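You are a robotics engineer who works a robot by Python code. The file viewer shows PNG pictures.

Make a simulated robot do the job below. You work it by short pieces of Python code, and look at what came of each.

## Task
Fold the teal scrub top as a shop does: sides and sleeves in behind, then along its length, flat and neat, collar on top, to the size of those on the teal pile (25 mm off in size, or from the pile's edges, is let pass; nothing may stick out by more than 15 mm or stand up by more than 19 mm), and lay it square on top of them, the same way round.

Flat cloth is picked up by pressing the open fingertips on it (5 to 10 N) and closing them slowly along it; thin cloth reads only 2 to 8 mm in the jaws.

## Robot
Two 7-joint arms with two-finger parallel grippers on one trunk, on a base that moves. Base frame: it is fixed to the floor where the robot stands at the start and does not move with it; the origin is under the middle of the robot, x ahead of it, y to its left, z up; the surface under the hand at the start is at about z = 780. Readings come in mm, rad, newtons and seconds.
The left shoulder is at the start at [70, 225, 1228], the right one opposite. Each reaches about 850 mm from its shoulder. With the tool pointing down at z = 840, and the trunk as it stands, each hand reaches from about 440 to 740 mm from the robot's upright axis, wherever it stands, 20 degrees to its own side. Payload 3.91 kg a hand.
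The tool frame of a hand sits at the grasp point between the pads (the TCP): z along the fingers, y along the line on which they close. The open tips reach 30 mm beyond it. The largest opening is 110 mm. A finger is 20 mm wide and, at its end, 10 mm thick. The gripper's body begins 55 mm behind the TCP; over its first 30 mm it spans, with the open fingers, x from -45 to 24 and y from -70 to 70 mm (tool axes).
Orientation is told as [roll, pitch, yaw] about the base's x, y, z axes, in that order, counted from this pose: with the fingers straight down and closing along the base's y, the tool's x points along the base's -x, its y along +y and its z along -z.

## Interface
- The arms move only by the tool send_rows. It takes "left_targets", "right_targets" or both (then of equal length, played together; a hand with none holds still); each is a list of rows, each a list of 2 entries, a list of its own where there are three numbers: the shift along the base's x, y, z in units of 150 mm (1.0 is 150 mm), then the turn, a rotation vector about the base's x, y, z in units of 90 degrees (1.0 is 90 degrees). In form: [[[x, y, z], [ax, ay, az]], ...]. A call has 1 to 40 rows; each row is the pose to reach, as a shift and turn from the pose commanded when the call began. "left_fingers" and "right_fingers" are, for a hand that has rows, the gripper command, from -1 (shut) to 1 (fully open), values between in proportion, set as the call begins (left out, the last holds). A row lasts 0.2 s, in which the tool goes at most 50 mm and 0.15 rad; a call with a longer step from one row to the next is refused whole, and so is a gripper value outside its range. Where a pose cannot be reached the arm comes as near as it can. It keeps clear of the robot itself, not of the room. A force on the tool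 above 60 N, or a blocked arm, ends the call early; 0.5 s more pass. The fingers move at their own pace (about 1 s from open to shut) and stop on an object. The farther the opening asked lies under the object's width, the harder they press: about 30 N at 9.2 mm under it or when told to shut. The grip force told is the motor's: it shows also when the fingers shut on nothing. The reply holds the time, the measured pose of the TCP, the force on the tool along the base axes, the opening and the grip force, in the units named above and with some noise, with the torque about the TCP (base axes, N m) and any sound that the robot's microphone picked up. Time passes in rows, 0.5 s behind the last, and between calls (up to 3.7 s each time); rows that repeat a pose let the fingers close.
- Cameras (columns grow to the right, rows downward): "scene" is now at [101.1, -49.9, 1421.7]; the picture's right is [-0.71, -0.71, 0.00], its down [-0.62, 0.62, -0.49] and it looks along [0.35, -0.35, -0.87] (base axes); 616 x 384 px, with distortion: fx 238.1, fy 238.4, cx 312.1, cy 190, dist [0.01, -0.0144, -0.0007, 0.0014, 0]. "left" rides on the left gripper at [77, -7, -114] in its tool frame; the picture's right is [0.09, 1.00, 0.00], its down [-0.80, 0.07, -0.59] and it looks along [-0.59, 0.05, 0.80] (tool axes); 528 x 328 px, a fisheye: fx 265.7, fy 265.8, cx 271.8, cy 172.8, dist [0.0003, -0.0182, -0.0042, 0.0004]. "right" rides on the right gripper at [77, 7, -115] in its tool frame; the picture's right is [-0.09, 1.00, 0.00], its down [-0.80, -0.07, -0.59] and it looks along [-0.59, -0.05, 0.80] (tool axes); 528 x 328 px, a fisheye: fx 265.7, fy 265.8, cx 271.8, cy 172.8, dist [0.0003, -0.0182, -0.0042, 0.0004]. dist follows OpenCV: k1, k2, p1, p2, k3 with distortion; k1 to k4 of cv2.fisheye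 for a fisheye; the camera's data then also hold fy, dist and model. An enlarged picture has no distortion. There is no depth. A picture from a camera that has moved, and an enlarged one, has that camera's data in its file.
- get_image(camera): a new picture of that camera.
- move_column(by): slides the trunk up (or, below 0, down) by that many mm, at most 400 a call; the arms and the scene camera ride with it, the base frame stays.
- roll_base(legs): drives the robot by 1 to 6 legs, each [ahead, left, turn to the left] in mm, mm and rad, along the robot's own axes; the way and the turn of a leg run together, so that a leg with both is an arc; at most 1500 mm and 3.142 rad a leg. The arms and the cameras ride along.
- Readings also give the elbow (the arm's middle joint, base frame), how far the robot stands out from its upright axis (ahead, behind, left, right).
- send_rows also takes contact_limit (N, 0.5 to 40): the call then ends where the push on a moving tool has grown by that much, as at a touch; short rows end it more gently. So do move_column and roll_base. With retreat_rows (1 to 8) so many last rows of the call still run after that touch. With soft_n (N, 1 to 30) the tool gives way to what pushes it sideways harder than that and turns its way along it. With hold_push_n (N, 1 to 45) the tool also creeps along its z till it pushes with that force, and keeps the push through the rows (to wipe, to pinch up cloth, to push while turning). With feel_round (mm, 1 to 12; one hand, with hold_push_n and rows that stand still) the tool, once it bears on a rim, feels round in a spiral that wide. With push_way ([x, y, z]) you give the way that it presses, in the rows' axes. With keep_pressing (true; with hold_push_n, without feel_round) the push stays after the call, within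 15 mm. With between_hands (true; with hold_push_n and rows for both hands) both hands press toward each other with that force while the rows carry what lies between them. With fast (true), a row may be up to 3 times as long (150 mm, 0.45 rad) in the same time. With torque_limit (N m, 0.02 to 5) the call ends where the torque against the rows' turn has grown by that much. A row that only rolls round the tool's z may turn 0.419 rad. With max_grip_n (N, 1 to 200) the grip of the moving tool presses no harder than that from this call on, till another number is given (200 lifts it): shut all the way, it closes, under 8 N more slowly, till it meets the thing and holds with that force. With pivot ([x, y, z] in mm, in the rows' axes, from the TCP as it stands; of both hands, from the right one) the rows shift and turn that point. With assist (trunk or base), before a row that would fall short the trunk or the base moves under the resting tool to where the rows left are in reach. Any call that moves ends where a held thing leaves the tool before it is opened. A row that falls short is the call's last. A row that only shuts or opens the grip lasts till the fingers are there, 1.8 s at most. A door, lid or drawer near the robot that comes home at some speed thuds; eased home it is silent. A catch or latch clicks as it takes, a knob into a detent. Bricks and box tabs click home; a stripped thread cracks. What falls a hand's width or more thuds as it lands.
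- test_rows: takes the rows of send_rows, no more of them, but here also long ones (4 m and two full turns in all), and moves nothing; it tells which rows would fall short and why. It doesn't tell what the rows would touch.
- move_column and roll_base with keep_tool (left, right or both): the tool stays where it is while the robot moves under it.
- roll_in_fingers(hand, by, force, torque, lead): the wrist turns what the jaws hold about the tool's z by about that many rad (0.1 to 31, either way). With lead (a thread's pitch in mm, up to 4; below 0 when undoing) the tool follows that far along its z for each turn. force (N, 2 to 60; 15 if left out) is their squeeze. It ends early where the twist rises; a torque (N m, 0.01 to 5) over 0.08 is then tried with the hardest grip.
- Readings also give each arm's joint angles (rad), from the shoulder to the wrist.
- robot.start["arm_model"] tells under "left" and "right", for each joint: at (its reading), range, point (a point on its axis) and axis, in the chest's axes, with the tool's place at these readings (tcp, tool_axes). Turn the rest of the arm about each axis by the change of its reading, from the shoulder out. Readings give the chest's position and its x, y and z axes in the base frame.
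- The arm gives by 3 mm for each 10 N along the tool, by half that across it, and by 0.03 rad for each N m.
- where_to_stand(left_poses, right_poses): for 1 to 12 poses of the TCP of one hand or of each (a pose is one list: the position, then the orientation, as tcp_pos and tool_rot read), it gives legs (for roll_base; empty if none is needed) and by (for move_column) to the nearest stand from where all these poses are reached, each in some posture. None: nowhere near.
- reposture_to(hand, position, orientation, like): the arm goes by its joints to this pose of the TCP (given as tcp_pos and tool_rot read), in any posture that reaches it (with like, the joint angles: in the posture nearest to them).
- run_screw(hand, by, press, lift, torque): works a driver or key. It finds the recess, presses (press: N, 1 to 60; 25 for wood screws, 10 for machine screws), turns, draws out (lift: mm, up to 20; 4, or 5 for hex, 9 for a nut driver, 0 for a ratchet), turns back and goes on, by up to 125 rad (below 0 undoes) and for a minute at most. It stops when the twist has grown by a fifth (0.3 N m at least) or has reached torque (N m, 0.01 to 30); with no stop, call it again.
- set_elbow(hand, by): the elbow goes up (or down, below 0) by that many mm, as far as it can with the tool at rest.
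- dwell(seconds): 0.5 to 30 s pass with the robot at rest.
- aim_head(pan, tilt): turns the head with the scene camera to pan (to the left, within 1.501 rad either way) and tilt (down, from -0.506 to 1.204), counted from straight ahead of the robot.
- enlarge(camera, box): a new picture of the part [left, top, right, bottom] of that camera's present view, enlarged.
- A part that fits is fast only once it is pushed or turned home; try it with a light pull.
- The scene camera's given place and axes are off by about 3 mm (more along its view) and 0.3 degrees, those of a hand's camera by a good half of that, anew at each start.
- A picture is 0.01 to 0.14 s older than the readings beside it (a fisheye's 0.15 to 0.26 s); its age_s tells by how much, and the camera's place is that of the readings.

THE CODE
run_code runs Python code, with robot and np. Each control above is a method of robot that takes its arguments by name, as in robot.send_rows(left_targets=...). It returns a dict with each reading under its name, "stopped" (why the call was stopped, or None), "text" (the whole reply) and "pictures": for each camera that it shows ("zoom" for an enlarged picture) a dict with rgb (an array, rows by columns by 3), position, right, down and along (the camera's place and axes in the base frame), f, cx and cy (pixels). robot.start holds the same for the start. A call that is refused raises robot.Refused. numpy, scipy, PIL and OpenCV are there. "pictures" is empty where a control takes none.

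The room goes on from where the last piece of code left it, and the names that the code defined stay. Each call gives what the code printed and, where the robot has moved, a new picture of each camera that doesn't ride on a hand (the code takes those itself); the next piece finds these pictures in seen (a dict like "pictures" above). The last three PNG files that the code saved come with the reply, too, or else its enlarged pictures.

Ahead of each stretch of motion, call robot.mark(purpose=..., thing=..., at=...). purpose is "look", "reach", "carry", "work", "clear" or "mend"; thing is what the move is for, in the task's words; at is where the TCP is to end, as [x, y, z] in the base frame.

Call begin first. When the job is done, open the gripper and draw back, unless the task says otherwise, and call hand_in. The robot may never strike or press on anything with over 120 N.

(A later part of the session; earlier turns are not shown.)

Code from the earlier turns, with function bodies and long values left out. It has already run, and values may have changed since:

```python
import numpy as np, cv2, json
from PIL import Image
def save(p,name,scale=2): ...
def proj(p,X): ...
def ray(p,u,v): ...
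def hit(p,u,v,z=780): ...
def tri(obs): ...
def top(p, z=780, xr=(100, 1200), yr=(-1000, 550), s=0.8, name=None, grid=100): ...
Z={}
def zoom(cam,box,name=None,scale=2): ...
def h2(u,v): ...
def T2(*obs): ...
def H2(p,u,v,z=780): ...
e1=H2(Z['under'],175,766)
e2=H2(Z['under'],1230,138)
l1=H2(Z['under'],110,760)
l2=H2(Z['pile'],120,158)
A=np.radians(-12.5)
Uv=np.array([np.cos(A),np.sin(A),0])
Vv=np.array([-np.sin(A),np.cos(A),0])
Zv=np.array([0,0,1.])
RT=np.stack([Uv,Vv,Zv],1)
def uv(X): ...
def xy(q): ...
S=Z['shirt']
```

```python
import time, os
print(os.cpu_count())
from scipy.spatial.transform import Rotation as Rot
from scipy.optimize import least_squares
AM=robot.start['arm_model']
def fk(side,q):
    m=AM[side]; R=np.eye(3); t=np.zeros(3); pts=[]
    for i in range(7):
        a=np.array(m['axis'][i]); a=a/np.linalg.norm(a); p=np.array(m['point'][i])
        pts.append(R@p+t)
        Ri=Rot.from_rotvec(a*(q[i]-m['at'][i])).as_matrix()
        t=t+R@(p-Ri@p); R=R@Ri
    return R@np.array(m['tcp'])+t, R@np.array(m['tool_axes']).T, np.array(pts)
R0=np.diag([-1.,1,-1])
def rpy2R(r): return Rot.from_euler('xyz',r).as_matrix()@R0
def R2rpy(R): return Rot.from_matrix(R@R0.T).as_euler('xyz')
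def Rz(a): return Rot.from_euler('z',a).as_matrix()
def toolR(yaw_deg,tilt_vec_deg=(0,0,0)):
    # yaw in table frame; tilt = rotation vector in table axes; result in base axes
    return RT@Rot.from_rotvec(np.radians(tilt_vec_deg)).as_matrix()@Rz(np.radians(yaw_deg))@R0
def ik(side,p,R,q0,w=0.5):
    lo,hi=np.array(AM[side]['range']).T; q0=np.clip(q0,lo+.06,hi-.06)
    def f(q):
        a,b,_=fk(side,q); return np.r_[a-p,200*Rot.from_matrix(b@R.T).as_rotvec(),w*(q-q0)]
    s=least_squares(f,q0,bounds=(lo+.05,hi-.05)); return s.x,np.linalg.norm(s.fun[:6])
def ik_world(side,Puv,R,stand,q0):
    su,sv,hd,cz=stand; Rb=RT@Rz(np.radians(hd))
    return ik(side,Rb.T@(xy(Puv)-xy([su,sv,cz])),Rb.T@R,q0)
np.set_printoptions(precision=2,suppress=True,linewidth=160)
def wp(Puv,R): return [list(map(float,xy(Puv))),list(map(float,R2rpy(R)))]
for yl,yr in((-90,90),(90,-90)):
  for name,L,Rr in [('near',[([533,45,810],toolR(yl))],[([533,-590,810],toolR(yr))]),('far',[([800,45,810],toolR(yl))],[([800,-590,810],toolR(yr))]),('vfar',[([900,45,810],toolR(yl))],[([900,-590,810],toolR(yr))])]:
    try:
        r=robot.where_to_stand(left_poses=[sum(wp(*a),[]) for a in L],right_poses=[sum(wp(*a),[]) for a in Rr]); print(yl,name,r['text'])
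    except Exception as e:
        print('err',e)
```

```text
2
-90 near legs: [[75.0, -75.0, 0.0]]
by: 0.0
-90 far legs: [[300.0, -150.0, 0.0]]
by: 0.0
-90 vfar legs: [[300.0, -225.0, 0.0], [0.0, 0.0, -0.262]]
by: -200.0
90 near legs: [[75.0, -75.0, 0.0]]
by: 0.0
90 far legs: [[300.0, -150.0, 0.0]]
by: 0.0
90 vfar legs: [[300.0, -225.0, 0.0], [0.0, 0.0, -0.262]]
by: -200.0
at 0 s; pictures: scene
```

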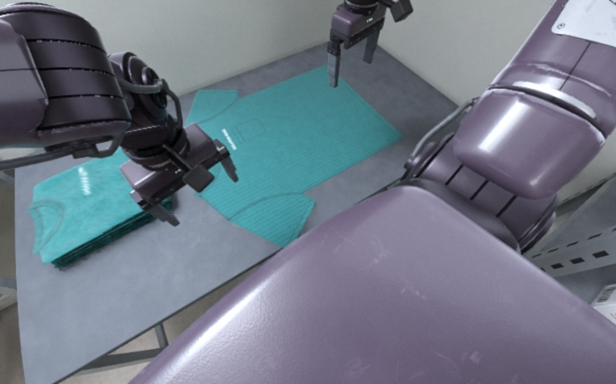

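```python
qL0=np.array(robot.start['left_joint angles']); qR0=np.array(robot.start['right_joint angles'])
def follow(side,path,stand,q,show=True):
    # path: list of (Puv, yaw, tiltvec)
    prev=None; worst=0
    for P_,yaw,tv in path:
        P_=np.array(P_,float); tv=np.array(tv,float)
        if prev is None: steps=[(P_,yaw,tv)]
        else:
            n=int(max(np.linalg.norm(P_-prev[0])/50,abs(yaw-prev[1])/15,1))+1
            steps=[(prev[0]+(P_-prev[0])*k/n,prev[1]+(yaw-prev[1])*k/n,prev[2]+(tv-prev[2])*k/n) for k in range(1,n+1)]
        for a,b,c in steps:
            q,e=ik_world(side,a,toolR(b,c),stand,q); worst=max(worst,e)
        prev=(P_,yaw,tv)
        if show: print(side,P_,yaw,tv,'err %.1f'%e,q,'elbow',fk(side,q)[2][3].round())
    return q,worst
for stand in [(120,-190,0,1228)]:
  for side,q,v,y,p0 in (('left',qL0,30,-90,[120+375,-190-58,1081]),('left',qL0,30,90,[120+375,-190-58,1081]),('right',qR0,-582,90,[520,-663,1108]),('right',qR0,-582,-90,[520,-663,1108])):
    path=[(p0,0,(0,0,0)),([533,v,810],y,(0,0,0)),([660,v,1080],y,(0,0,0)),([440,v,815],y,(0,-25,0)),([690,v,810],y,(0,0,0)),([420,v,1075],y,(0,0,0)),([665,v,815],y,(0,25,0))]
    follow(side,path,stand,q); print()
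```

```text
left [ 495. -248. 1081.] 0 [0. 0. 0.] err 0.0 [ 2.64 -0.11 -2.24  1.87 -0.48  0.81 -2.63] elbow [219. 179. 254.]
left [533.  30. 810.] -90 [0. 0. 0.] err 221.0 [ 1.83 -0.35 -2.52  2.46 -1.42 -0.71 -2.95] elbow [339. 114.  56.]
left [ 660.   30. 1080.] -90 [0. 0. 0.] err 284.2 [ 2.3  -0.34 -2.52  2.46 -1.42 -0.72 -2.95] elbow [285. 118. 175.]
left [440.  30. 815.] -90 [  0. -25.   0.] err 129.7 [ 1.77 -0.35 -2.52  2.46 -1.42 -0.67 -2.95] elbow [341. 114.  41.]
left [690.  30. 810.] -90 [0. 0. 0.] err 309.5 [ 1.8  -0.14 -2.52  2.15 -1.42 -0.79 -2.95] elbow [357. 173.  53.]
left [ 420.   30. 1075.] -90 [0. 0. 0.] err 248.3 [ 2.2  -0.35 -2.03  2.46 -1.42  0.07 -2.95] elbow [293. 108. 156.]
left [665.  30. 815.] -90 [ 0. 25.  0.] err 350.9 [ 1.81 -0.17 -2.52  2.28 -1.42 -0.78 -2.95] elbow [355. 164.  54.]

left [ 495. -248. 1081.] 0 [0. 0. 0.] err 0.0 [ 2.64 -0.11 -2.24  1.87 -0.48  0.81 -2.63] elbow [219. 179. 254.]
left [533.  30. 810.] 90 [0. 0. 0.] err 0.0 [ 1.84  0.62 -2.52  1.87 -0.76  0.01 -1.99] elbow [313. 391.  52.]
left [ 660.   30. 1080.] 90 [0. 0. 0.] err 0.0 [ 2.32  0.46 -2.4   1.53 -1.17  0.67 -2.22] elbow [277. 350. 176.]
left [440.  30. 815.] 90 [  0. -25.   0.] err 0.0 [ 1.64  1.06 -2.52  2.34 -0.5  -0.89 -2.31] elbow [225. 483.  -5.]
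left [690.  30. 810.] 90 [0. 0. 0.] err 0.0 [ 1.6   0.41 -2.25  1.15 -0.96  0.28 -2.32] elbow [348. 332.  -4.]
left [ 420.   30. 1075.] 90 [0. 0. 0.] err 7.9 [ 2.53  1.03 -2.12  2.46 -1.42  0.55 -1.8 ] elbow [172. 476. 133.]
left [665.  30. 815.] 90 [ 0. 25.  0.] err 7.7 [ 1.41  0.02 -2.52  0.45 -1.37  0.95 -2.74] elbow [360. 222. -63.]

right [ 520. -663. 1108.] 0 [0. 0. 0.] err 0.0 [-0.11  2.29 -0.05  1.77 -1.22  0.66  1.92] elbow [ 107. -449.  195.]
right [ 533. -582.  810.] 90 [0. 0. 0.] err 0.0 [-1.05  2.39  0.1   1.76 -0.45  0.2   0.83] elbow [ 267. -426.   93.]
right [ 660. -582. 1080.] 90 [0. 0. 0.] err 0.0 [-0.72  2.52  0.39  1.39 -1.11  0.75  0.53] elbow [ 243. -392.  176.]
right [ 440. -582.  815.] 90 [  0. -25.   0.] err 0.0 [-0.34  1.89 -0.71  2.19 -0.07 -0.39  0.26] elbow [ 107. -511.   72.]
right [ 690. -582.  810.] 90 [0. 0. 0.] err 0.0 [ 1.04  0.66 -0.95  0.7  -1.42 -0.47 -0.12] elbow [ 286. -393. -113.]
right [ 420. -582. 1075.] 90 [0. 0. 0.] err 109.7 [ 2.63  1.09 -2.52  2.24 -1.42  0.35  0.95] elbow [ 153. -483.  124.]
right [ 665. -582.  815.] 90 [ 0. 25.  0.] err 22.3 [ 1.39  0.29 -2.52  0.37 -1.36  0.88  0.1 ] elbow [ 349. -297.  -68.]

right [ 520. -663. 1108.] 0 [0. 0. 0.] err 0.0 [-0.11  2.29 -0.05  1.77 -1.22  0.66  1.92] elbow [ 107. -449.  195.]
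right [ 533. -582.  810.] -90 [0. 0. 0.] err 46.5 [-0.02  0.83  0.05  1.62 -1.42 -0.7   2.95] elbow [  83. -445. -200.]
right [ 660. -582. 1080.] -90 [0. 0. 0.] err 78.8 [ 2.12  0.64 -2.52  0.91 -1.42  0.87  2.95] elbow [ 286. -391.  117.]
right [ 440. -582.  815.] -90 [  0. -25.   0.] err 0.0 [-0.67  0.47  0.6   2.12 -1.13 -0.73  2.63] elbow [ -83. -368. -216.]
right [ 690. -582.  810.] -90 [0. 0. 0.] err 4.3 [ 1.01  0.63 -0.83  0.66 -1.42 -0.56  2.95] elbow [ 286. -388. -120.]
right [ 420. -582. 1075.] -90 [0. 0. 0.] err 109.8 [ 0.59  2.1  -0.58  2.04 -1.42  0.67  2.95] elbow [  -0. -486.  129.]
right [ 665. -582.  815.] -90 [ 0. 25.  0.] err 182.8 [-1.1   2.33  0.47  1.31 -1.09  0.63  2.95] elbow [ 264. -434.   82.]
at 0 s; pictures: none, as the robot has not moved
```

```python
seedsL=[np.array([1.84,0.62,-2.4,1.87,-0.76,0.01,-1.99]),np.array([2.32,0.46,-2.4,1.53,-1.17,0.67,-2.22])]
seedsR=[np.array([-1.0,2.39,0.1,1.76,-0.45,0.2,0.83]),np.array([-0.3,2.4,0.2,1.8,-1.1,0.75,0.53])]
def best(side,P_,R,stand):
    return min([ik_world(side,P_,R,stand,s)[::-1] for s in (seedsL if side=='left' else seedsR)],key=lambda a:a[0])
for cz in (1160,1228,1300):
  for side,v in (('left',220),('right',-392)):
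    for z,t,us in ((1075,0,(300,340,380,420,460,560)),(1075,-15,(300,340,380,420,460,560)),(810,0,(560,600,620,640,660,680)),(815,20,(560,600,620,640,660,680))):
        print(cz,side,z,t,[(u,round(best(side,[u,v,z],toolR(90,(0,t,0)),(0,0,0,cz))[0])) for u in us])
```

```text
1160 left 1075 0 [(300, 0), (340, 0), (380, 0), (420, 0), (460, 0), (560, 0)]
1160 left 1075 -15 [(300, 28), (340, 2), (380, 0), (420, 0), (460, 0), (560, 0)]
1160 left 810 0 [(560, 0), (600, 0), (620, 0), (640, 0), (660, 0), (680, 7)]
1160 left 815 20 [(560, 0), (600, 18), (620, 29), (640, 40), (660, 51), (680, 63)]
1160 right 1075 0 [(300, 0), (340, 0), (380, 0), (420, 0), (460, 0), (560, 7)]
1160 right 1075 -15 [(300, 0), (340, 0), (380, 0), (420, 0), (460, 0), (560, 0)]
1160 right 810 0 [(560, 16), (600, 40), (620, 52), (640, 64), (660, 77), (680, 90)]
1160 right 815 20 [(560, 63), (600, 86), (620, 97), (640, 109), (660, 121), (680, 134)]
1228 left 1075 0 [(300, 8), (340, 0), (380, 0), (420, 0), (460, 0), (560, 0)]
1228 left 1075 -15 [(300, 44), (340, 15), (380, 0), (420, 0), (460, 0), (560, 0)]
1228 left 810 0 [(560, 0), (600, 0), (620, 0), (640, 0), (660, 4), (680, 16)]
1228 left 815 20 [(560, 2), (600, 24), (620, 35), (640, 46), (660, 57), (680, 69)]
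1228 right 1075 0 [(300, 0), (340, 0), (380, 0), (420, 0), (460, 0), (560, 0)]
1228 right 1075 -15 [(300, 0), (340, 0), (380, 0), (420, 0), (460, 0), (560, 0)]
1228 right 810 0 [(560, 55), (600, 77), (620, 89), (640, 101), (660, 113), (680, 126)]
1228 right 815 20 [(560, 93), (600, 115), (620, 126), (640, 138), (660, 150), (680, 162)]
1300 left 1075 0 [(300, 8), (340, 0), (380, 0), (420, 0), (460, 0), (560, 0)]
1300 left 1075 -15 [(300, 44), (340, 14), (380, 0), (420, 0), (460, 0), (560, 0)]
1300 left 810 0 [(560, 0), (600, 0), (620, 0), (640, 6), (660, 19), (680, 31)]
1300 left 815 20 [(560, 14), (600, 36), (620, 47), (640, 58), (660, 70), (680, 82)]
1300 right 1075 0 [(300, 0), (340, 0), (380, 0), (420, 0), (460, 0), (560, 0)]
1300 right 1075 -15 [(300, 0), (340, 0), (380, 0), (420, 0), (460, 0), (560, 0)]
1300 right 810 0 [(560, 108), (600, 128), (620, 139), (640, 150), (660, 162), (680, 174)]
1300 right 815 20 [(560, 136), (600, 157), (620, 168), (640, 179), (660, 190), (680, 202)]
at 0 s; pictures: none, as the robot has not moved
```

```python
seedsR=[np.array([1.8,0.9,-2.3,1.5,-0.76,0.01,0.5]),np.array([2.32,0.8,-2.4,1.53,-1.17,0.67,0.5])]
for cz in (1130,1180,1228,1300):
  for side,v in (('right',-392),('right',-330)):
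    for z,t,us in ((1075,0,(300,340,380,420,460,560)),(1075,15,(300,340,380,420,460,560)),(810,0,(400,560,600,620,640,660,680)),(815,20,(560,600,620,640,660,680))):
        print(cz,side,v,z,t,[(u,round(best(side,[u,v,z],toolR(90,(0,t,0)),(0,0,0,cz))[0])) for u in us])
print(best('right',[420,-392,810],toolR(90),(0,0,0,1228)),best('right',[340,-392,1075],toolR(90),(0,0,0,1228)))
```

```text
1130 right -392 1075 0 [(300, 132), (340, 115), (380, 93), (420, 68), (460, 46), (560, 20)]
1130 right -392 1075 15 [(300, 137), (340, 129), (380, 112), (420, 95), (460, 81), (560, 67)]
1130 right -392 810 0 [(400, 0), (560, 0), (600, 0), (620, 0), (640, 0), (660, 7), (680, 19)]
1130 right -392 815 20 [(560, 12), (600, 31), (620, 42), (640, 53), (660, 64), (680, 75)]
1130 right -330 1075 0 [(300, 82), (340, 63), (380, 46), (420, 29), (460, 14), (560, 6)]
1130 right -330 1075 15 [(300, 82), (340, 75), (380, 67), (420, 58), (460, 52), (560, 53)]
1130 right -330 810 0 [(400, 0), (560, 0), (600, 0), (620, 0), (640, 0), (660, 0), (680, 11)]
1130 right -330 815 20 [(560, 4), (600, 23), (620, 34), (640, 45), (660, 56), (680, 67)]
1180 right -392 1075 0 [(300, 120), (340, 102), (380, 76), (420, 49), (460, 25), (560, 2)]
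1180 right -392 1075 15 [(300, 126), (340, 112), (380, 93), (420, 74), (460, 59), (560, 49)]
1180 right -392 810 0 [(400, 0), (560, 0), (600, 0), (620, 0), (640, 0), (660, 10), (680, 22)]
1180 right -392 815 20 [(560, 12), (600, 33), (620, 44), (640, 55), (660, 66), (680, 77)]
1180 right -330 1075 0 [(300, 65), (340, 51), (380, 32), (420, 12), (460, 0), (560, 0)]
1180 right -330 1075 15 [(300, 69), (340, 60), (380, 49), (420, 38), (460, 32), (560, 36)]
1180 right -330 810 0 [(400, 0), (560, 0), (600, 0), (620, 0), (640, 0), (660, 2), (680, 14)]
1180 right -330 815 20 [(560, 3), (600, 25), (620, 36), (640, 47), (660, 59), (680, 70)]
1228 right -392 1075 0 [(300, 110), (340, 85), (380, 57), (420, 29), (460, 4), (560, 0)]
1228 right -392 1075 15 [(300, 111), (340, 92), (380, 71), (420, 51), (460, 37), (560, 33)]
1228 right -392 810 0 [(400, 0), (560, 0), (600, 0), (620, 0), (640, 4), (660, 16), (680, 28)]
1228 right -392 815 20 [(560, 16), (600, 38), (620, 48), (640, 60), (660, 71), (680, 82)]
1228 right -330 1075 0 [(300, 57), (340, 40), (380, 17), (420, 0), (460, 0), (560, 0)]
1228 right -330 1075 15 [(300, 57), (340, 44), (380, 30), (420, 18), (460, 12), (560, 21)]
1228 right -330 810 0 [(400, 0), (560, 0), (600, 0), (620, 0), (640, 0), (660, 8), (680, 20)]
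1228 right -330 815 20 [(560, 8), (600, 30), (620, 41), (640, 52), (660, 63), (680, 75)]
1300 right -392 1075 0 [(300, 0), (340, 50), (380, 22), (420, 0), (460, 0), (560, 0)]
1300 right -392 1075 15 [(300, 76), (340, 53), (380, 31), (420, 13), (460, 3), (560, 12)]
1300 right -392 810 0 [(400, 0), (560, 0), (600, 0), (620, 7), (640, 19), (660, 31), (680, 43)]
1300 right -392 815 20 [(560, 27), (600, 49), (620, 60), (640, 71), (660, 82), (680, 94)]
1300 right -330 1075 0 [(300, 39), (340, 16), (380, 0), (420, 0), (460, 0), (560, 0)]
1300 right -330 1075 15 [(300, 33), (340, 14), (380, 0), (420, 0), (460, 0), (560, 3)]
1300 right -330 810 0 [(400, 0), (560, 0), (600, 0), (620, 0), (640, 11), (660, 23), (680, 35)]
1300 right -330 815 20 [(560, 19), (600, 41), (620, 52), (640, 64), (660, 75), (680, 87)]
(np.float64(0.000494631683681129), array([ 1.79,  1.11, -2.42,  1.68, -0.92,  0.03,  0.54])) (np.float64(84.77288343498445), array([ 2.59,  1.17, -2.52,  2.06, -1.42,  0.32,  0.74]))
at 0 s; pictures: none, as the robot has not moved
```

```python
seedsR=[np.array([-1.0,2.39,0.1,1.76,-0.45,0.2,0.83]),np.array([-0.3,2.4,0.2,1.8,-1.1,0.75,0.53]),np.array([-1.0,2.4,0.6,1.0,-0.8,0.6,0.5])]
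for cz in (1020,1060,1100,1130):
  for side,v in (('right',-392),('left',220)):
    for z,t,us in ((1075,0,(280,300,340,380,420,460,560)),(1075,-15,(280,300,340,380,420,460,560)),(810,0,(400,520,560,580,600,620,640)),(815,20,(480,500,520,540,560,580,600))):
        print(cz,side,v,z,t,[(u,round(best(side,[u,v,z],toolR(90,(0,t,0)),(0,0,0,cz))[0])) for u in us])
```

```text
1020 right -392 1075 0 [(280, 42), (300, 36), (340, 29), (380, 27), (420, 28), (460, 32), (560, 54)]
1020 right -392 1075 -15 [(280, 6), (300, 0), (340, 0), (380, 0), (420, 0), (460, 0), (560, 9)]
1020 right -392 810 0 [(400, 0), (520, 0), (560, 0), (580, 0), (600, 7), (620, 19), (640, 30)]
1020 right -392 815 20 [(480, 6), (500, 14), (520, 23), (540, 32), (560, 41), (580, 51), (600, 63)]
1020 left 220 1075 0 [(280, 78), (300, 72), (340, 56), (380, 36), (420, 10), (460, 7), (560, 25)]
1020 left 220 1075 -15 [(280, 77), (300, 71), (340, 55), (380, 35), (420, 11), (460, 0), (560, 0)]
1020 left 220 810 0 [(400, 0), (520, 0), (560, 0), (580, 0), (600, 0), (620, 0), (640, 0)]
1020 left 220 815 20 [(480, 0), (500, 0), (520, 0), (540, 1), (560, 9), (580, 17), (600, 26)]
1060 right -392 1075 0 [(280, 18), (300, 13), (340, 7), (380, 6), (420, 9), (460, 15), (560, 39)]
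1060 right -392 1075 -15 [(280, 0), (300, 0), (340, 0), (380, 0), (420, 0), (460, 0), (560, 0)]
1060 right -392 810 0 [(400, 0), (520, 0), (560, 0), (580, 0), (600, 10), (620, 22), (640, 35)]
1060 right -392 815 20 [(480, 0), (500, 8), (520, 19), (540, 30), (560, 42), (580, 53), (600, 65)]
1060 left 220 1075 0 [(280, 55), (300, 49), (340, 32), (380, 11), (420, 0), (460, 0), (560, 10)]
1060 left 220 1075 -15 [(280, 57), (300, 51), (340, 34), (380, 13), (420, 0), (460, 0), (560, 0)]
1060 left 220 810 0 [(400, 0), (520, 0), (560, 0), (580, 0), (600, 0), (620, 0), (640, 0)]
1060 left 220 815 20 [(480, 0), (500, 0), (520, 0), (540, 0), (560, 2), (580, 11), (600, 20)]
1100 right -392 1075 0 [(280, 0), (300, 0), (340, 0), (380, 0), (420, 0), (460, 0), (560, 26)]
1100 right -392 1075 -15 [(280, 0), (300, 0), (340, 0), (380, 0), (420, 0), (460, 0), (560, 0)]
1100 right -392 810 0 [(400, 0), (520, 0), (560, 0), (580, 6), (600, 18), (620, 30), (640, 43)]
1100 right -392 815 20 [(480, 3), (500, 14), (520, 25), (540, 36), (560, 47), (580, 59), (600, 70)]
1100 left 220 1075 0 [(280, 32), (300, 25), (340, 8), (380, 0), (420, 0), (460, 0), (560, 0)]
1100 left 220 1075 -15 [(280, 39), (300, 30), (340, 13), (380, 0), (420, 0), (460, 0), (560, 0)]
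1100 left 220 810 0 [(400, 0), (520, 0), (560, 0), (580, 0), (600, 0), (620, 0), (640, 0)]
1100 left 220 815 20 [(480, 0), (500, 0), (520, 0), (540, 0), (560, 0), (580, 7), (600, 17)]
1130 right -392 1075 0 [(280, 0), (300, 0), (340, 0), (380, 0), (420, 0), (460, 0), (560, 16)]
1130 right -392 1075 -15 [(280, 0), (300, 0), (340, 0), (380, 0), (420, 0), (460, 0), (560, 0)]
1130 right -392 810 0 [(400, 0), (520, 0), (560, 4), (580, 16), (600, 28), (620, 40), (640, 52)]
1130 right -392 815 20 [(480, 11), (500, 21), (520, 32), (540, 43), (560, 54), (580, 65), (600, 77)]
1130 left 220 1075 0 [(280, 15), (300, 8), (340, 0), (380, 0), (420, 0), (460, 0), (560, 0)]
1130 left 220 1075 -15 [(280, 35), (300, 21), (340, 0), (380, 0), (420, 0), (460, 0), (560, 0)]
1130 left 220 810 0 [(400, 0), (520, 0), (560, 0), (580, 0), (600, 0), (620, 0), (640, 0)]
1130 left 220 815 20 [(480, 0), (500, 0), (520, 0), (540, 0), (560, 0), (580, 6), (600, 17)]
at 0 s; pictures: none, as the robot has not moved
```

```python
ST=dict(robot.start)
def upd(r):
    global ST
    for k,v in r.items():
        if k not in('pictures',): ST[k]=v
    return r
def pose(side): return np.array(ST[side+'_tcp_pos'],float), rpy2R(ST[side+'_tool_rot'])
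def brief(r):
    print('t',r.get('clock'),'stopped',r.get('stopped'))
    for s in('left','right'):
        if s+'_tcp_pos' in r:
            print(' ',s,'uvz',uv(r[s+'_tcp_pos']).round(1),'rpy',np.degrees(R2rpy(RT.T@rpy2R(r[s+'_tool_rot']))).round(1),'F',uv(r[s+'_contact_force']).round(1),'w',r[s+'_grip_width'],'gf',r[s+'_finger_force'],'q',np.array(r[s+'_joint angles']).round(2),'el',uv(r[s+'_elbow']).round())
    if 'chest position' in r: print('  chest',uv(r['chest position']).round(1),'base',r.get('robot x, y, heading'),'out',r.get('stands out'))
def rows_from(side,poses):
    p0,Rr=pose(side); out=[]
    for p,R in poses:
        out.append([list(map(float,(p-p0)/150)),list(map(float,Rot.from_matrix(R@Rr.T).as_rotvec()/(np.pi/2)))])
    return out
def ease(t): return t*t*(3-2*t)
def line(side,p1,R1,n,e=True):
    p0,Ra=pose(side); rv=Rot.from_matrix(R1@Ra.T).as_rotvec(); out=[]
    for k in range(1,n+1):
        s=ease(k/n) if e else k/n
        out.append((p0+(np.array(p1)-p0)*s,Rot.from_rotvec(rv*s).as_matrix()@Ra))
    return out
def fing(w): return float(w/55-1)
def go(L=None,R=None,test=False,**kw):
    a={}
    if L is not None: a['left_targets']=rows_from('left',L)
    if R is not None: a['right_targets']=rows_from('right',R)
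    if test:
        r=robot.test_rows(**a); print(r['text']); return r
    r=upd(robot.send_rows(**a,**kw)); brief(r); return r
Ry90=Rz(np.pi/2)@R0
L=line('left',[399,224,960],Ry90,17); Rr=line('right',[399,-388,960],Ry90,17)
r=go(L,Rr,test=True)
```

```text
every row is in reach
at 0 s; pictures: scene
```

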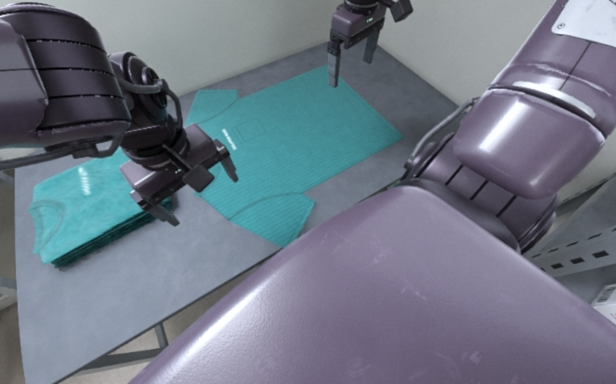

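```python
robot.mark(purpose='reach',thing='teal scrub top, near side fold line',at=[float(x) for x in xy([533,30,810])])
r=go(L,Rr,left_fingers=fing(60),right_fingers=fing(60))
r=upd(robot.aim_head(pan=0.0,tilt=1.0))
def snap(cams=('scene','left','right'),sv=True):
    out={}
    for c in cams:
        out[c]=robot.get_image(camera=c)['pictures'][c]
        if sv: save(out[c],c+'.png')
    return out
P1=snap()
print(P1['scene']['position'])
```

```text
t 4.6 stopped None
  left uvz [339.9 305.3 960.5] rpy [ -0.1  -0.2 102.2] F [ 1.4  0.3 -0.8] w 60.1 gf 0.0 q [ 2.13  0.9  -2.25  2.15 -1.2   0.16 -1.98] el [ 142.  492. 1323.]
  right uvz [ 471.8 -291.1  960.9] rpy [  0.    0.  102.4] F [1.6 1.9 1.2] w 60.3 gf 0.1 q [-0.41  2.32 -0.04  2.06 -0.78  0.36  0.79] el [ 263. -399. 1406.]
  chest [   4.1    0.3 1227.6] base [-4.1, 3.6, -0.004] out [450.0, 260.0, 530.0, 520.0]
[ 124.7   -0.8 1425.1]
at 6 s; pictures: scene, scene.png, left.png, right.png
```

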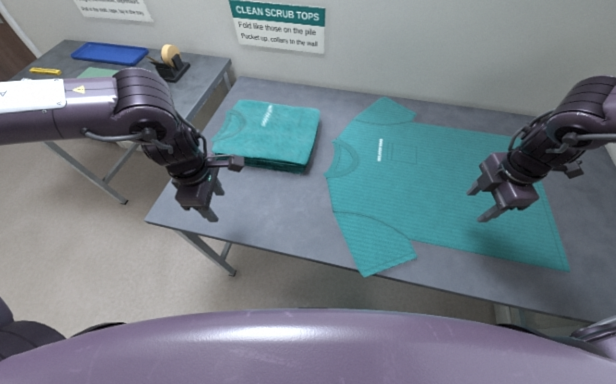

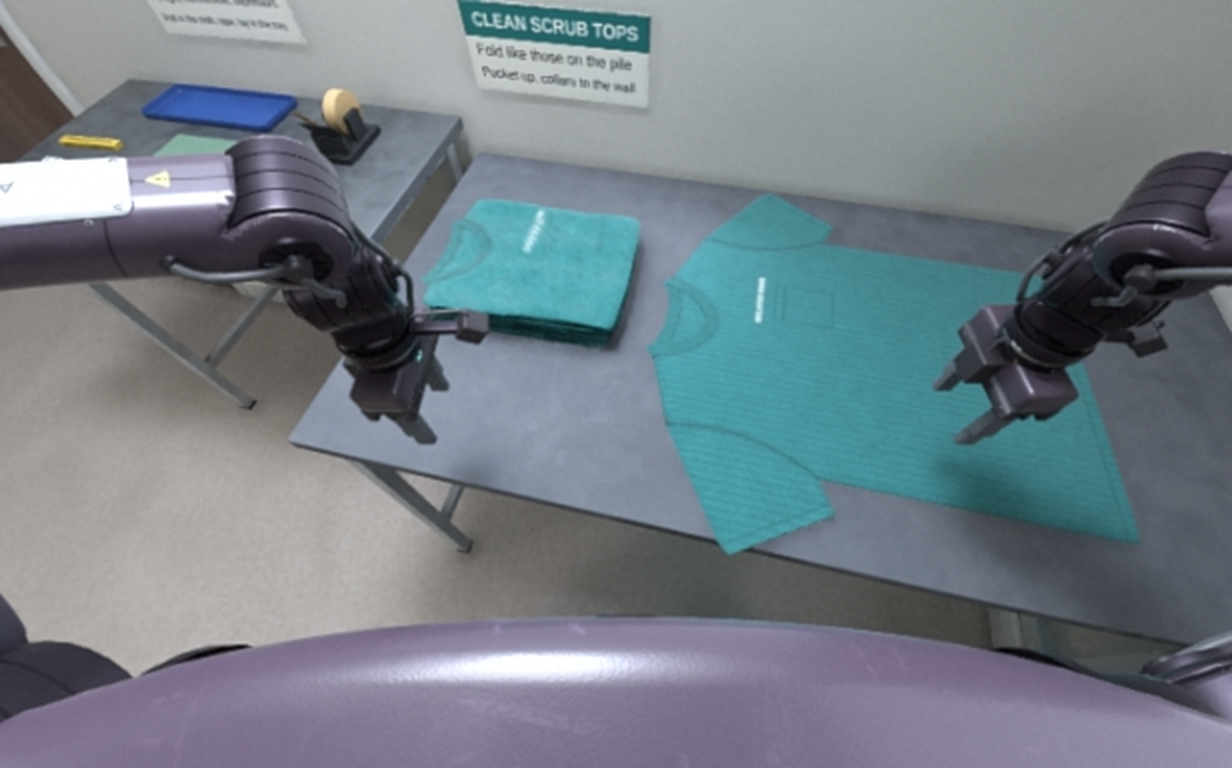

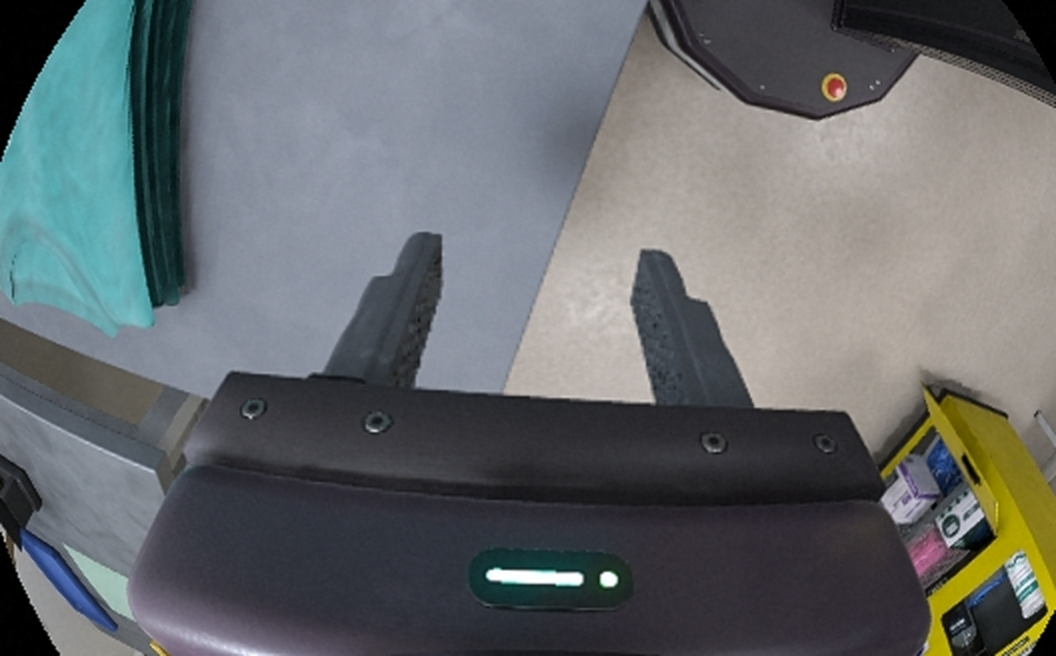

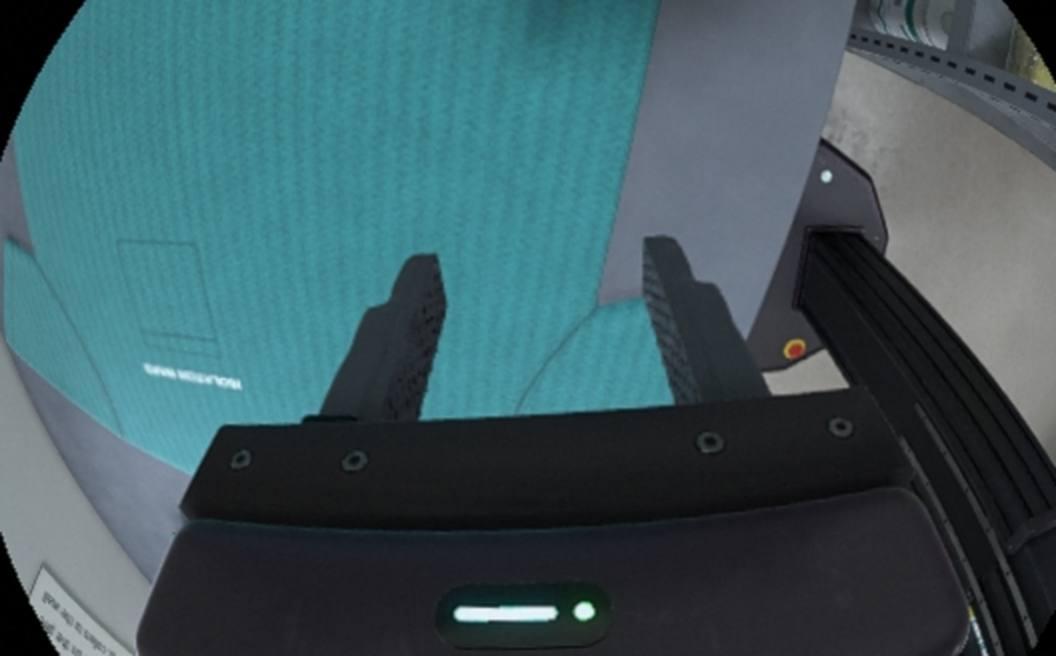

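```python
print('estop',T2((P1['left'],834,86),(P1['right'],794,349)))
print('col corner FL',T2((P1['left'],832,28),(P1['right'],793,306)))
for z in (150,200,250):
    print(z,'L',[H2(P1['left'],a,b,z)[:2].round() for a,b in((660,45),(745,102),(817,120),(880,98),(920,55),(832,28))])
    print(z,'R',[H2(P1['right'],a,b,z)[:2].round() for a,b in((820,138),(872,177),(888,240),(806,228),(793,306),(865,230))])
# rack foot
print('rack',uv(H2(P1['right'],850,45,0)))
o,d=ray(P1['right'],*h2(1050,105)); o=uv(o); d=uv(d); print([o+d*(vv-o[1])/d[1] for vv in(-470,-490,-510)])
Z['pile2']=zoom('scene',[200,85,340,185],'z1.png')
Z['shirt2']=zoom('scene',[315,85,580,285],'z2.png')
def topuv(p,z=781,ur=(250,1100),vr=(-750,600),s=0.9,name=None,grid=50):
    H=int((ur[1]-ur[0])*s); W=int((vr[1]-vr[0])*s)
    us=ur[1]-(np.arange(H)+.5)/s; vs=vr[1]-(np.arange(W)+.5)/s
    Q=np.stack(list(np.meshgrid(us,vs,indexing='ij'))+[np.full((H,W),z)],-1)
    q,ok=proj(p,Q@RT.T); q[~ok]=-100
    im=cv2.remap(np.ascontiguousarray(p['rgb']).astype(np.uint8),q[...,0].astype(np.float32),q[...,1].astype(np.float32),cv2.INTER_CUBIC)
    if grid:
        ov=im.copy()
        for x in range(int(np.ceil(ur[0]/grid)*grid),int(ur[1])+1,grid):
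            r=int((ur[1]-x)*s); cv2.line(ov,(0,r),(W,r),(255,255,0),1)
        for y in range(int(np.ceil(vr[0]/grid)*grid),int(vr[1])+1,grid):
            c=int((vr[1]-y)*s); cv2.line(ov,(c,0),(c,H),(255,255,0),1)
        im=cv2.addWeighted(im,0.8,ov,0.2,0)
        for x in range(int(np.ceil(ur[0]/grid)*grid),int(ur[1])+1,grid): cv2.putText(im,str(x),(2,int((ur[1]-x)*s)-2),0,0.4,(255,40,40),1)
        for y in range(int(np.ceil(vr[0]/grid)*grid),int(vr[1])+1,grid): cv2.putText(im,str(y),(int((vr[1]-y)*s)+2,12),0,0.4,(255,40,40),1)
    if name: Image.fromarray(im).save(name)
    return im
topuv(Z['pile2'],830,(500,920),(80,560),2.2,'z3.png');
```

```text
estop (array([-67.61, 187.19, 267.61]), array([1.5, 1.5]))
col corner FL (array([-51.28,  89.99, 253.35]), array([0.8, 0.8]))
150 L [array([205., 192.]), array([ 35., 266.]), array([-118.,  268.]), array([-250.,  186.]), array([-328.,   66.]), array([-109.,   83.])]
150 R [array([-113., -223.]), array([-251., -147.]), array([-326.,   -1.]), array([-106.,  -30.]), array([-106.,  159.]), array([-256.,  -25.])]
200 L [array([216., 190.]), array([ 55., 260.]), array([-90., 261.]), array([-215.,  184.]), array([-289.,   70.]), array([-82.,  86.])]
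200 R [array([ -86., -236.]), array([-216., -164.]), array([-288.,  -26.]), array([-79., -54.]), array([-79., 126.]), array([-221.,  -49.])]
250 L [array([227., 187.]), array([ 75., 253.]), array([-62., 255.]), array([-180.,  182.]), array([-249.,   75.]), array([-54.,  90.])]
250 R [array([ -59., -249.]), array([-181., -181.]), array([-249.,  -51.]), array([-52., -77.]), array([-52.,  92.]), array([-186.,  -73.])]
rack [-164.57 -452.64    0.  ]
[array([-129.08, -470.  ,  611.12]), array([-249.52, -490.  ,  519.64]), array([-369.96, -510.  ,  428.17])]
at 6 s; pictures: z1.png, z2.png, z3.png
```

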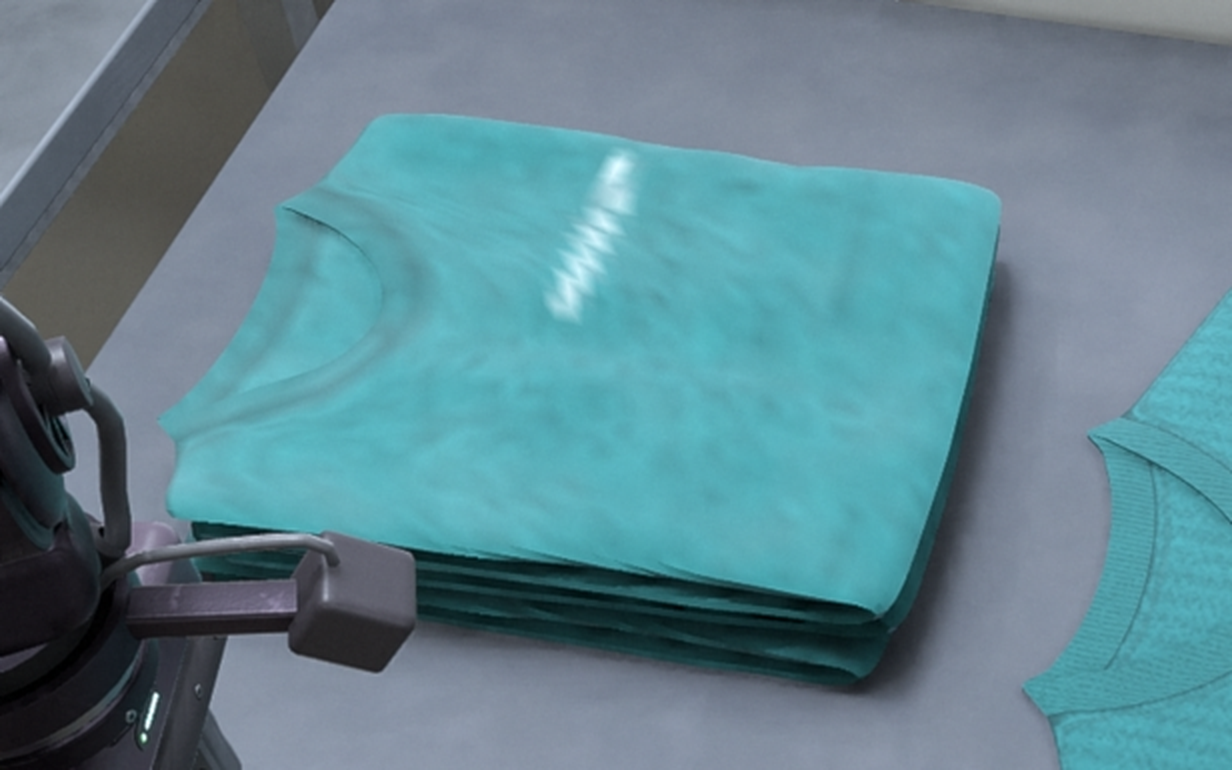

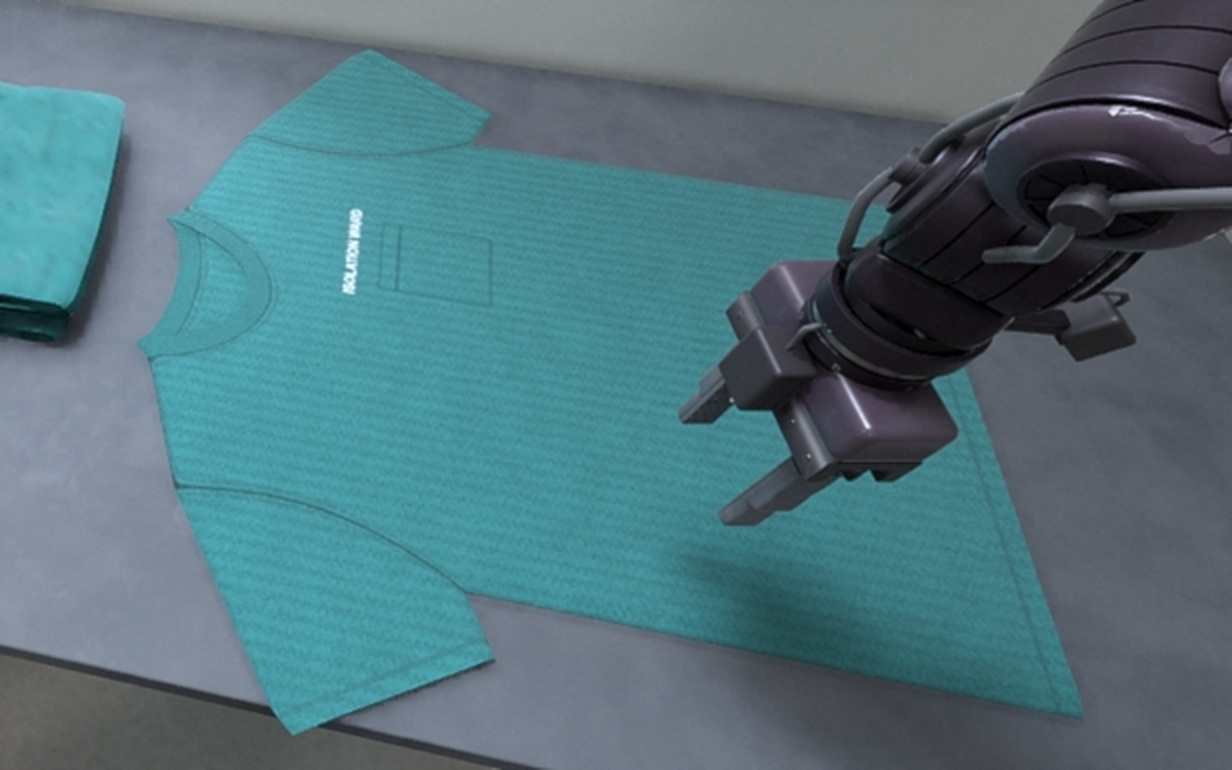

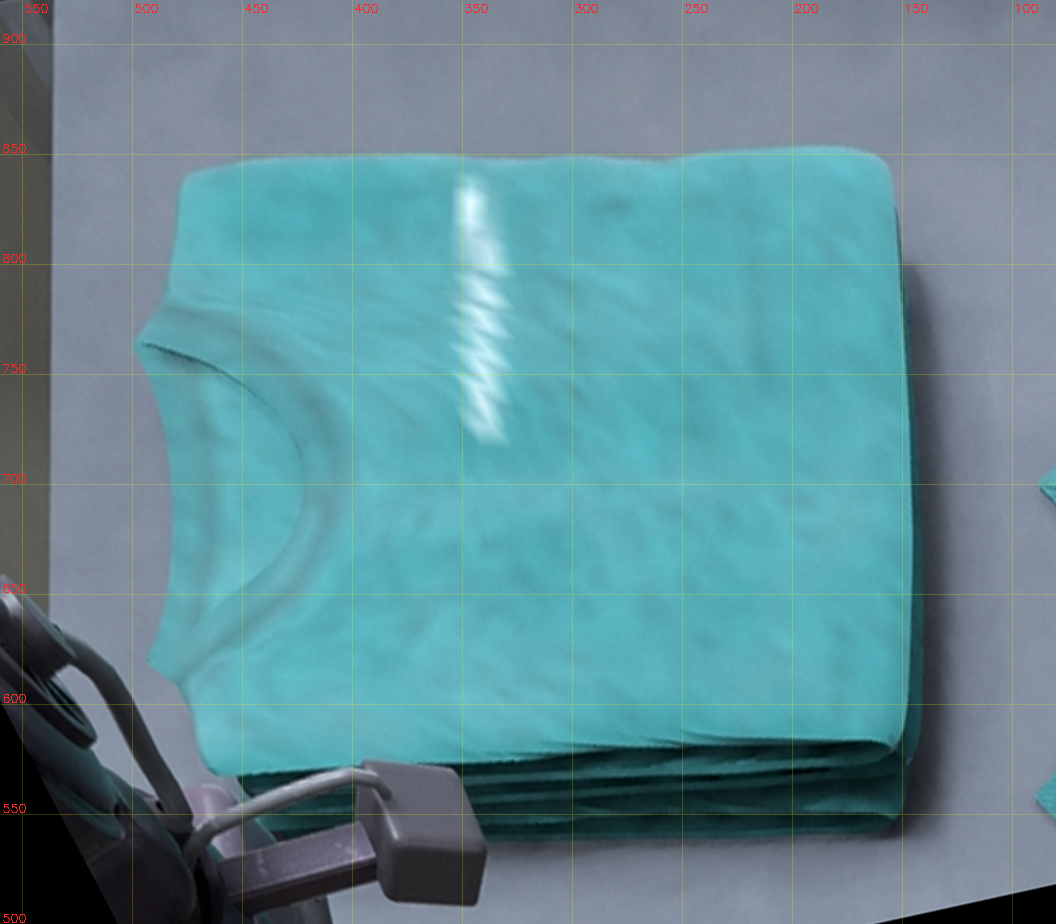

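```python
print('leg?',uv(H2(P1['scene'],1005,625,0)),uv(H2(P1['scene'],1005,625,50)),'left leg foot',uv(H2(P1['scene'],467,548,0)))
S=Z['shirt2']
for n,(a,b) in dict(hem_near=(1083,717),pit_near=(468,593),cuff_near=(495,660),tip_near=(292,735),shoulder_near=(175,487),neck_near=(149,358),collar_tip=(136,344),collar_tipf=(167,216),neck_far=(186,209),shoulder_far=(252,134),pit_far=(476,146),cuff_far=(491,112),tip_far=(370,49),side_far=(850,200),hem=(968,372)).items():
    print(n,uv(H2(S,a,b)))
seedsL=[np.array(ST['left_joint angles']),np.array([2.32,0.46,-2.4,1.53,-1.17,0.67,-2.22])]
seedsR=[np.array(ST['right_joint angles']),np.array([-1.0,2.4,0.6,1.0,-0.8,0.6,0.5])]
for su in (175,195):
 for cz in (1100,1140,1180,1228):
  for side,v in (('left',30),('right',-582)):
    keys=[([529,v,810],0),([750,v,1050],0),([750,v,1050],-12),([520,v,820],0),([520,v,820],-20),([770,v,810],0),([515,v,1050],0),([735,v,820],0),([735,v,820],12)]
    print(su,cz,side,[round(best(side,k,toolR(90,(0,t,0)),(su,-255,0,cz))[0]) for k,t in keys])
zoom('scene',[460,280,560,340],'z1.png');
```

```text
leg? [ 470.77 -936.59    0.  ] [ 458.53 -902.81   50.  ] left leg foot [350.24 545.88   0.  ]
hem_near [ 419.54 -607.74  780.  ]
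pit_near [ 420.21 -192.26  780.  ]
cuff_near [ 372.94 -211.05  780.  ]
tip_near [290.03 -74.35 780.  ]
shoulder_near [460.73  36.05 780.  ]
neck_near [580.47  79.53 780.  ]
collar_tip [592.91  93.51 780.  ]
collar_tipf [751.07  93.56 780.  ]
neck_far [764.31  77.   780.  ]
shoulder_far [885.51  27.17 780.  ]
pit_far [ 916.99 -201.07  780.  ]
cuff_far [ 974.2  -216.98  780.  ]
tip_far [1053.96  -85.35  780.  ]
side_far [ 916.86 -560.99  780.  ]
hem [ 717.72 -614.58  780.  ]
175 1100 left [0, 2, 0, 0, 4, 0, 32, 0, 0]
175 1100 right [0, 26, 0, 0, 0, 22, 0, 0, 30]
175 1140 left [0, 0, 0, 0, 0, 0, 13, 0, 0]
175 1140 right [0, 16, 0, 0, 0, 35, 0, 11, 40]
175 1180 left [0, 0, 0, 0, 0, 0, 3, 0, 0]
175 1180 right [0, 6, 0, 0, 0, 53, 0, 28, 55]
175 1228 left [0, 0, 0, 0, 0, 0, 0, 0, 0]
175 1228 right [0, 0, 0, 0, 0, 80, 0, 55, 78]
195 1100 left [0, 0, 0, 0, 18, 0, 44, 0, 0]
195 1100 right [0, 19, 0, 0, 4, 11, 0, 0, 19]
195 1140 left [0, 0, 0, 0, 1, 0, 24, 0, 0]
195 1140 right [0, 8, 0, 0, 0, 24, 0, 0, 29]
195 1180 left [0, 0, 0, 0, 0, 0, 10, 0, 0]
195 1180 right [0, 0, 0, 0, 0, 42, 0, 17, 44]
195 1228 left [0, 0, 0, 0, 0, 0, 3, 0, 0]
195 1228 right [0, 0, 0, 0, 0, 69, 0, 44, 68]
at 6 s; pictures: z1.png
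```

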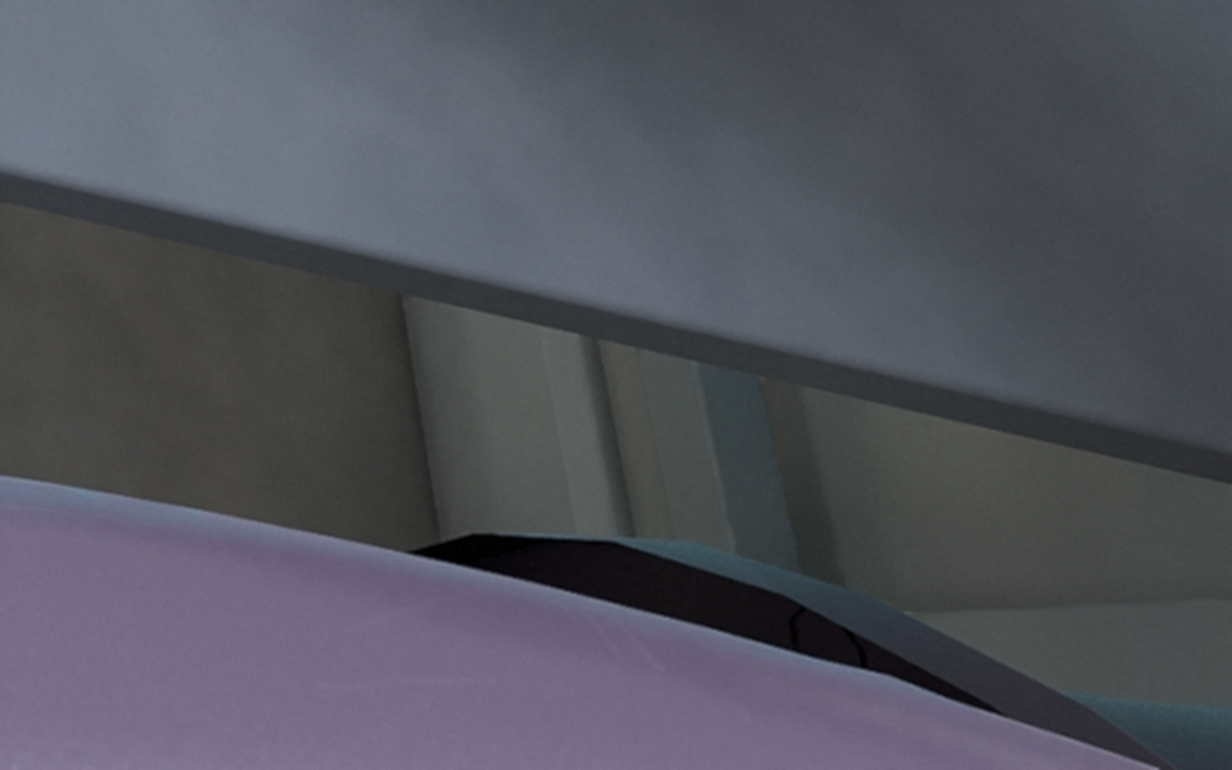

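```python
for hd,su,sv in ((7,190,-260),(12.5,185,-262),(12.5,200,-272)):
 for cz in (1110,1150,1228):
  for side,v in (('left',30),('right',-582)):
    keys=[([531,v,810],0),([750,v,1050],0),([750,v,1050],-12),([520,v,820],0),([520,v,820],-20),([770,v,810],0),([515,v,1050],0),([735,v,820],0),([735,v,820],12)]
    print(hd,su,cz,side,[round(best(side,k,toolR(90,(0,t,0)),(su,sv,hd,cz))[0]) for k,t in keys])
```

```text
7 190 1110 left [0, 0, 0, 0, 0, 0, 0, 0, 0]
7 190 1110 right [0, 0, 0, 0, 12, 0, 0, 0, 0]
7 190 1150 left [0, 0, 0, 0, 0, 0, 0, 0, 0]
7 190 1150 right [0, 0, 0, 0, 0, 0, 0, 0, 5]
7 190 1228 left [0, 0, 0, 0, 0, 0, 0, 0, 0]
7 190 1228 right [0, 0, 0, 0, 0, 42, 0, 18, 41]
12.5 185 1110 left [0, 1, 0, 0, 0, 0, 0, 0, 0]
12.5 185 1110 right [0, 0, 0, 0, 18, 0, 0, 0, 0]
12.5 185 1150 left [0, 0, 0, 0, 0, 0, 0, 0, 0]
12.5 185 1150 right [0, 0, 0, 0, 0, 0, 0, 0, 0]
12.5 185 1228 left [0, 0, 0, 0, 0, 0, 0, 0, 3]
12.5 185 1228 right [0, 0, 0, 0, 0, 25, 0, 2, 24]
12.5 200 1110 left [0, 0, 0, 0, 0, 0, 0, 0, 0]
12.5 200 1110 right [0, 0, 0, 0, 30, 0, 0, 0, 0]
12.5 200 1150 left [0, 0, 0, 0, 0, 0, 0, 0, 0]
12.5 200 1150 right [0, 0, 0, 0, 11, 0, 1, 0, 0]
12.5 200 1228 left [0, 0, 0, 0, 0, 0, 0, 0, 0]
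12.5 200 1228 right [0, 0, 0, 0, 0, 19, 13, 0, 18]
at 6 s; pictures: none, as the robot has not moved
```

```python
robot.mark(purpose='reach',thing='teal scrub top, near side fold line',at=[float(x) for x in xy([531,30,810])])
r=upd(robot.roll_base(legs=[[139,-293,-0.04]])); brief(r); print(r['text'][-300:])
if not r['stopped']:
    r=upd(robot.move_column(by=-78)); brief(r)
P2=snap()
```

```text
t 8.9 stopped None
  left uvz [543.9  31.9 960.7] rpy [  0.   -0.2 100. ] F [-2.1  0.2 -0.9] w 60.1 gf 0.1 q [ 2.13  0.9  -2.25  2.16 -1.21  0.16 -1.98] el [ 353.  227. 1323.]
  right uvz [ 652.6 -570.1  960.9] rpy [  0.    0.  100.1] F [0.4 1.6 1.3] w 60.3 gf 0.1 q [-0.41  2.32 -0.04  2.06 -0.78  0.36  0.79] el [ 438. -669. 1406.]
  chest [ 196.9 -259.9 1227.6] base [137.6, -295.5, -0.036] out [450.0, 260.0, 530.0, 520.0]
06.0]
trunk travel left (down, up): [-723.0, 217.0]
robot x, y, heading: [137.6, -295.5, -0.036]
stands out: [450.0, 260.0, 530.0, 520.0]
chest position: [136.0, -296.4, 1227.6]
chest axes: [[0.9992, -0.0395, -0.0035], [0.0395, 0.9992, 0.0007], [0.0035, -0.0009, 1.0]]
head pan, tilt: [-0.002, 0.998]
t 10.4 stopped None
  left uvz [543.4  32.4 883.5] rpy [ -0.1  -0.1 100. ] F [-1.2  0.2 -0.6] w 60.1 gf 0.0 q [ 2.14  0.9  -2.25  2.16 -1.2   0.16 -1.98] el [ 352.  227. 1246.]
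  right uvz [ 652.2 -569.8  883.7] rpy [  0.    0.  100.1] F [-0.   1.   0.7] w 60.3 gf 0.1 q [-0.41  2.32 -0.04  2.06 -0.78  0.36  0.79] el [ 438. -668. 1328.]
  chest [ 196.1 -259.6 1149.2] base [137.6, -295.4, -0.036] out [450.0, 260.0, 530.0, 520.0]
at 10 s; pictures: scene, scene.png, left.png, right.png
```

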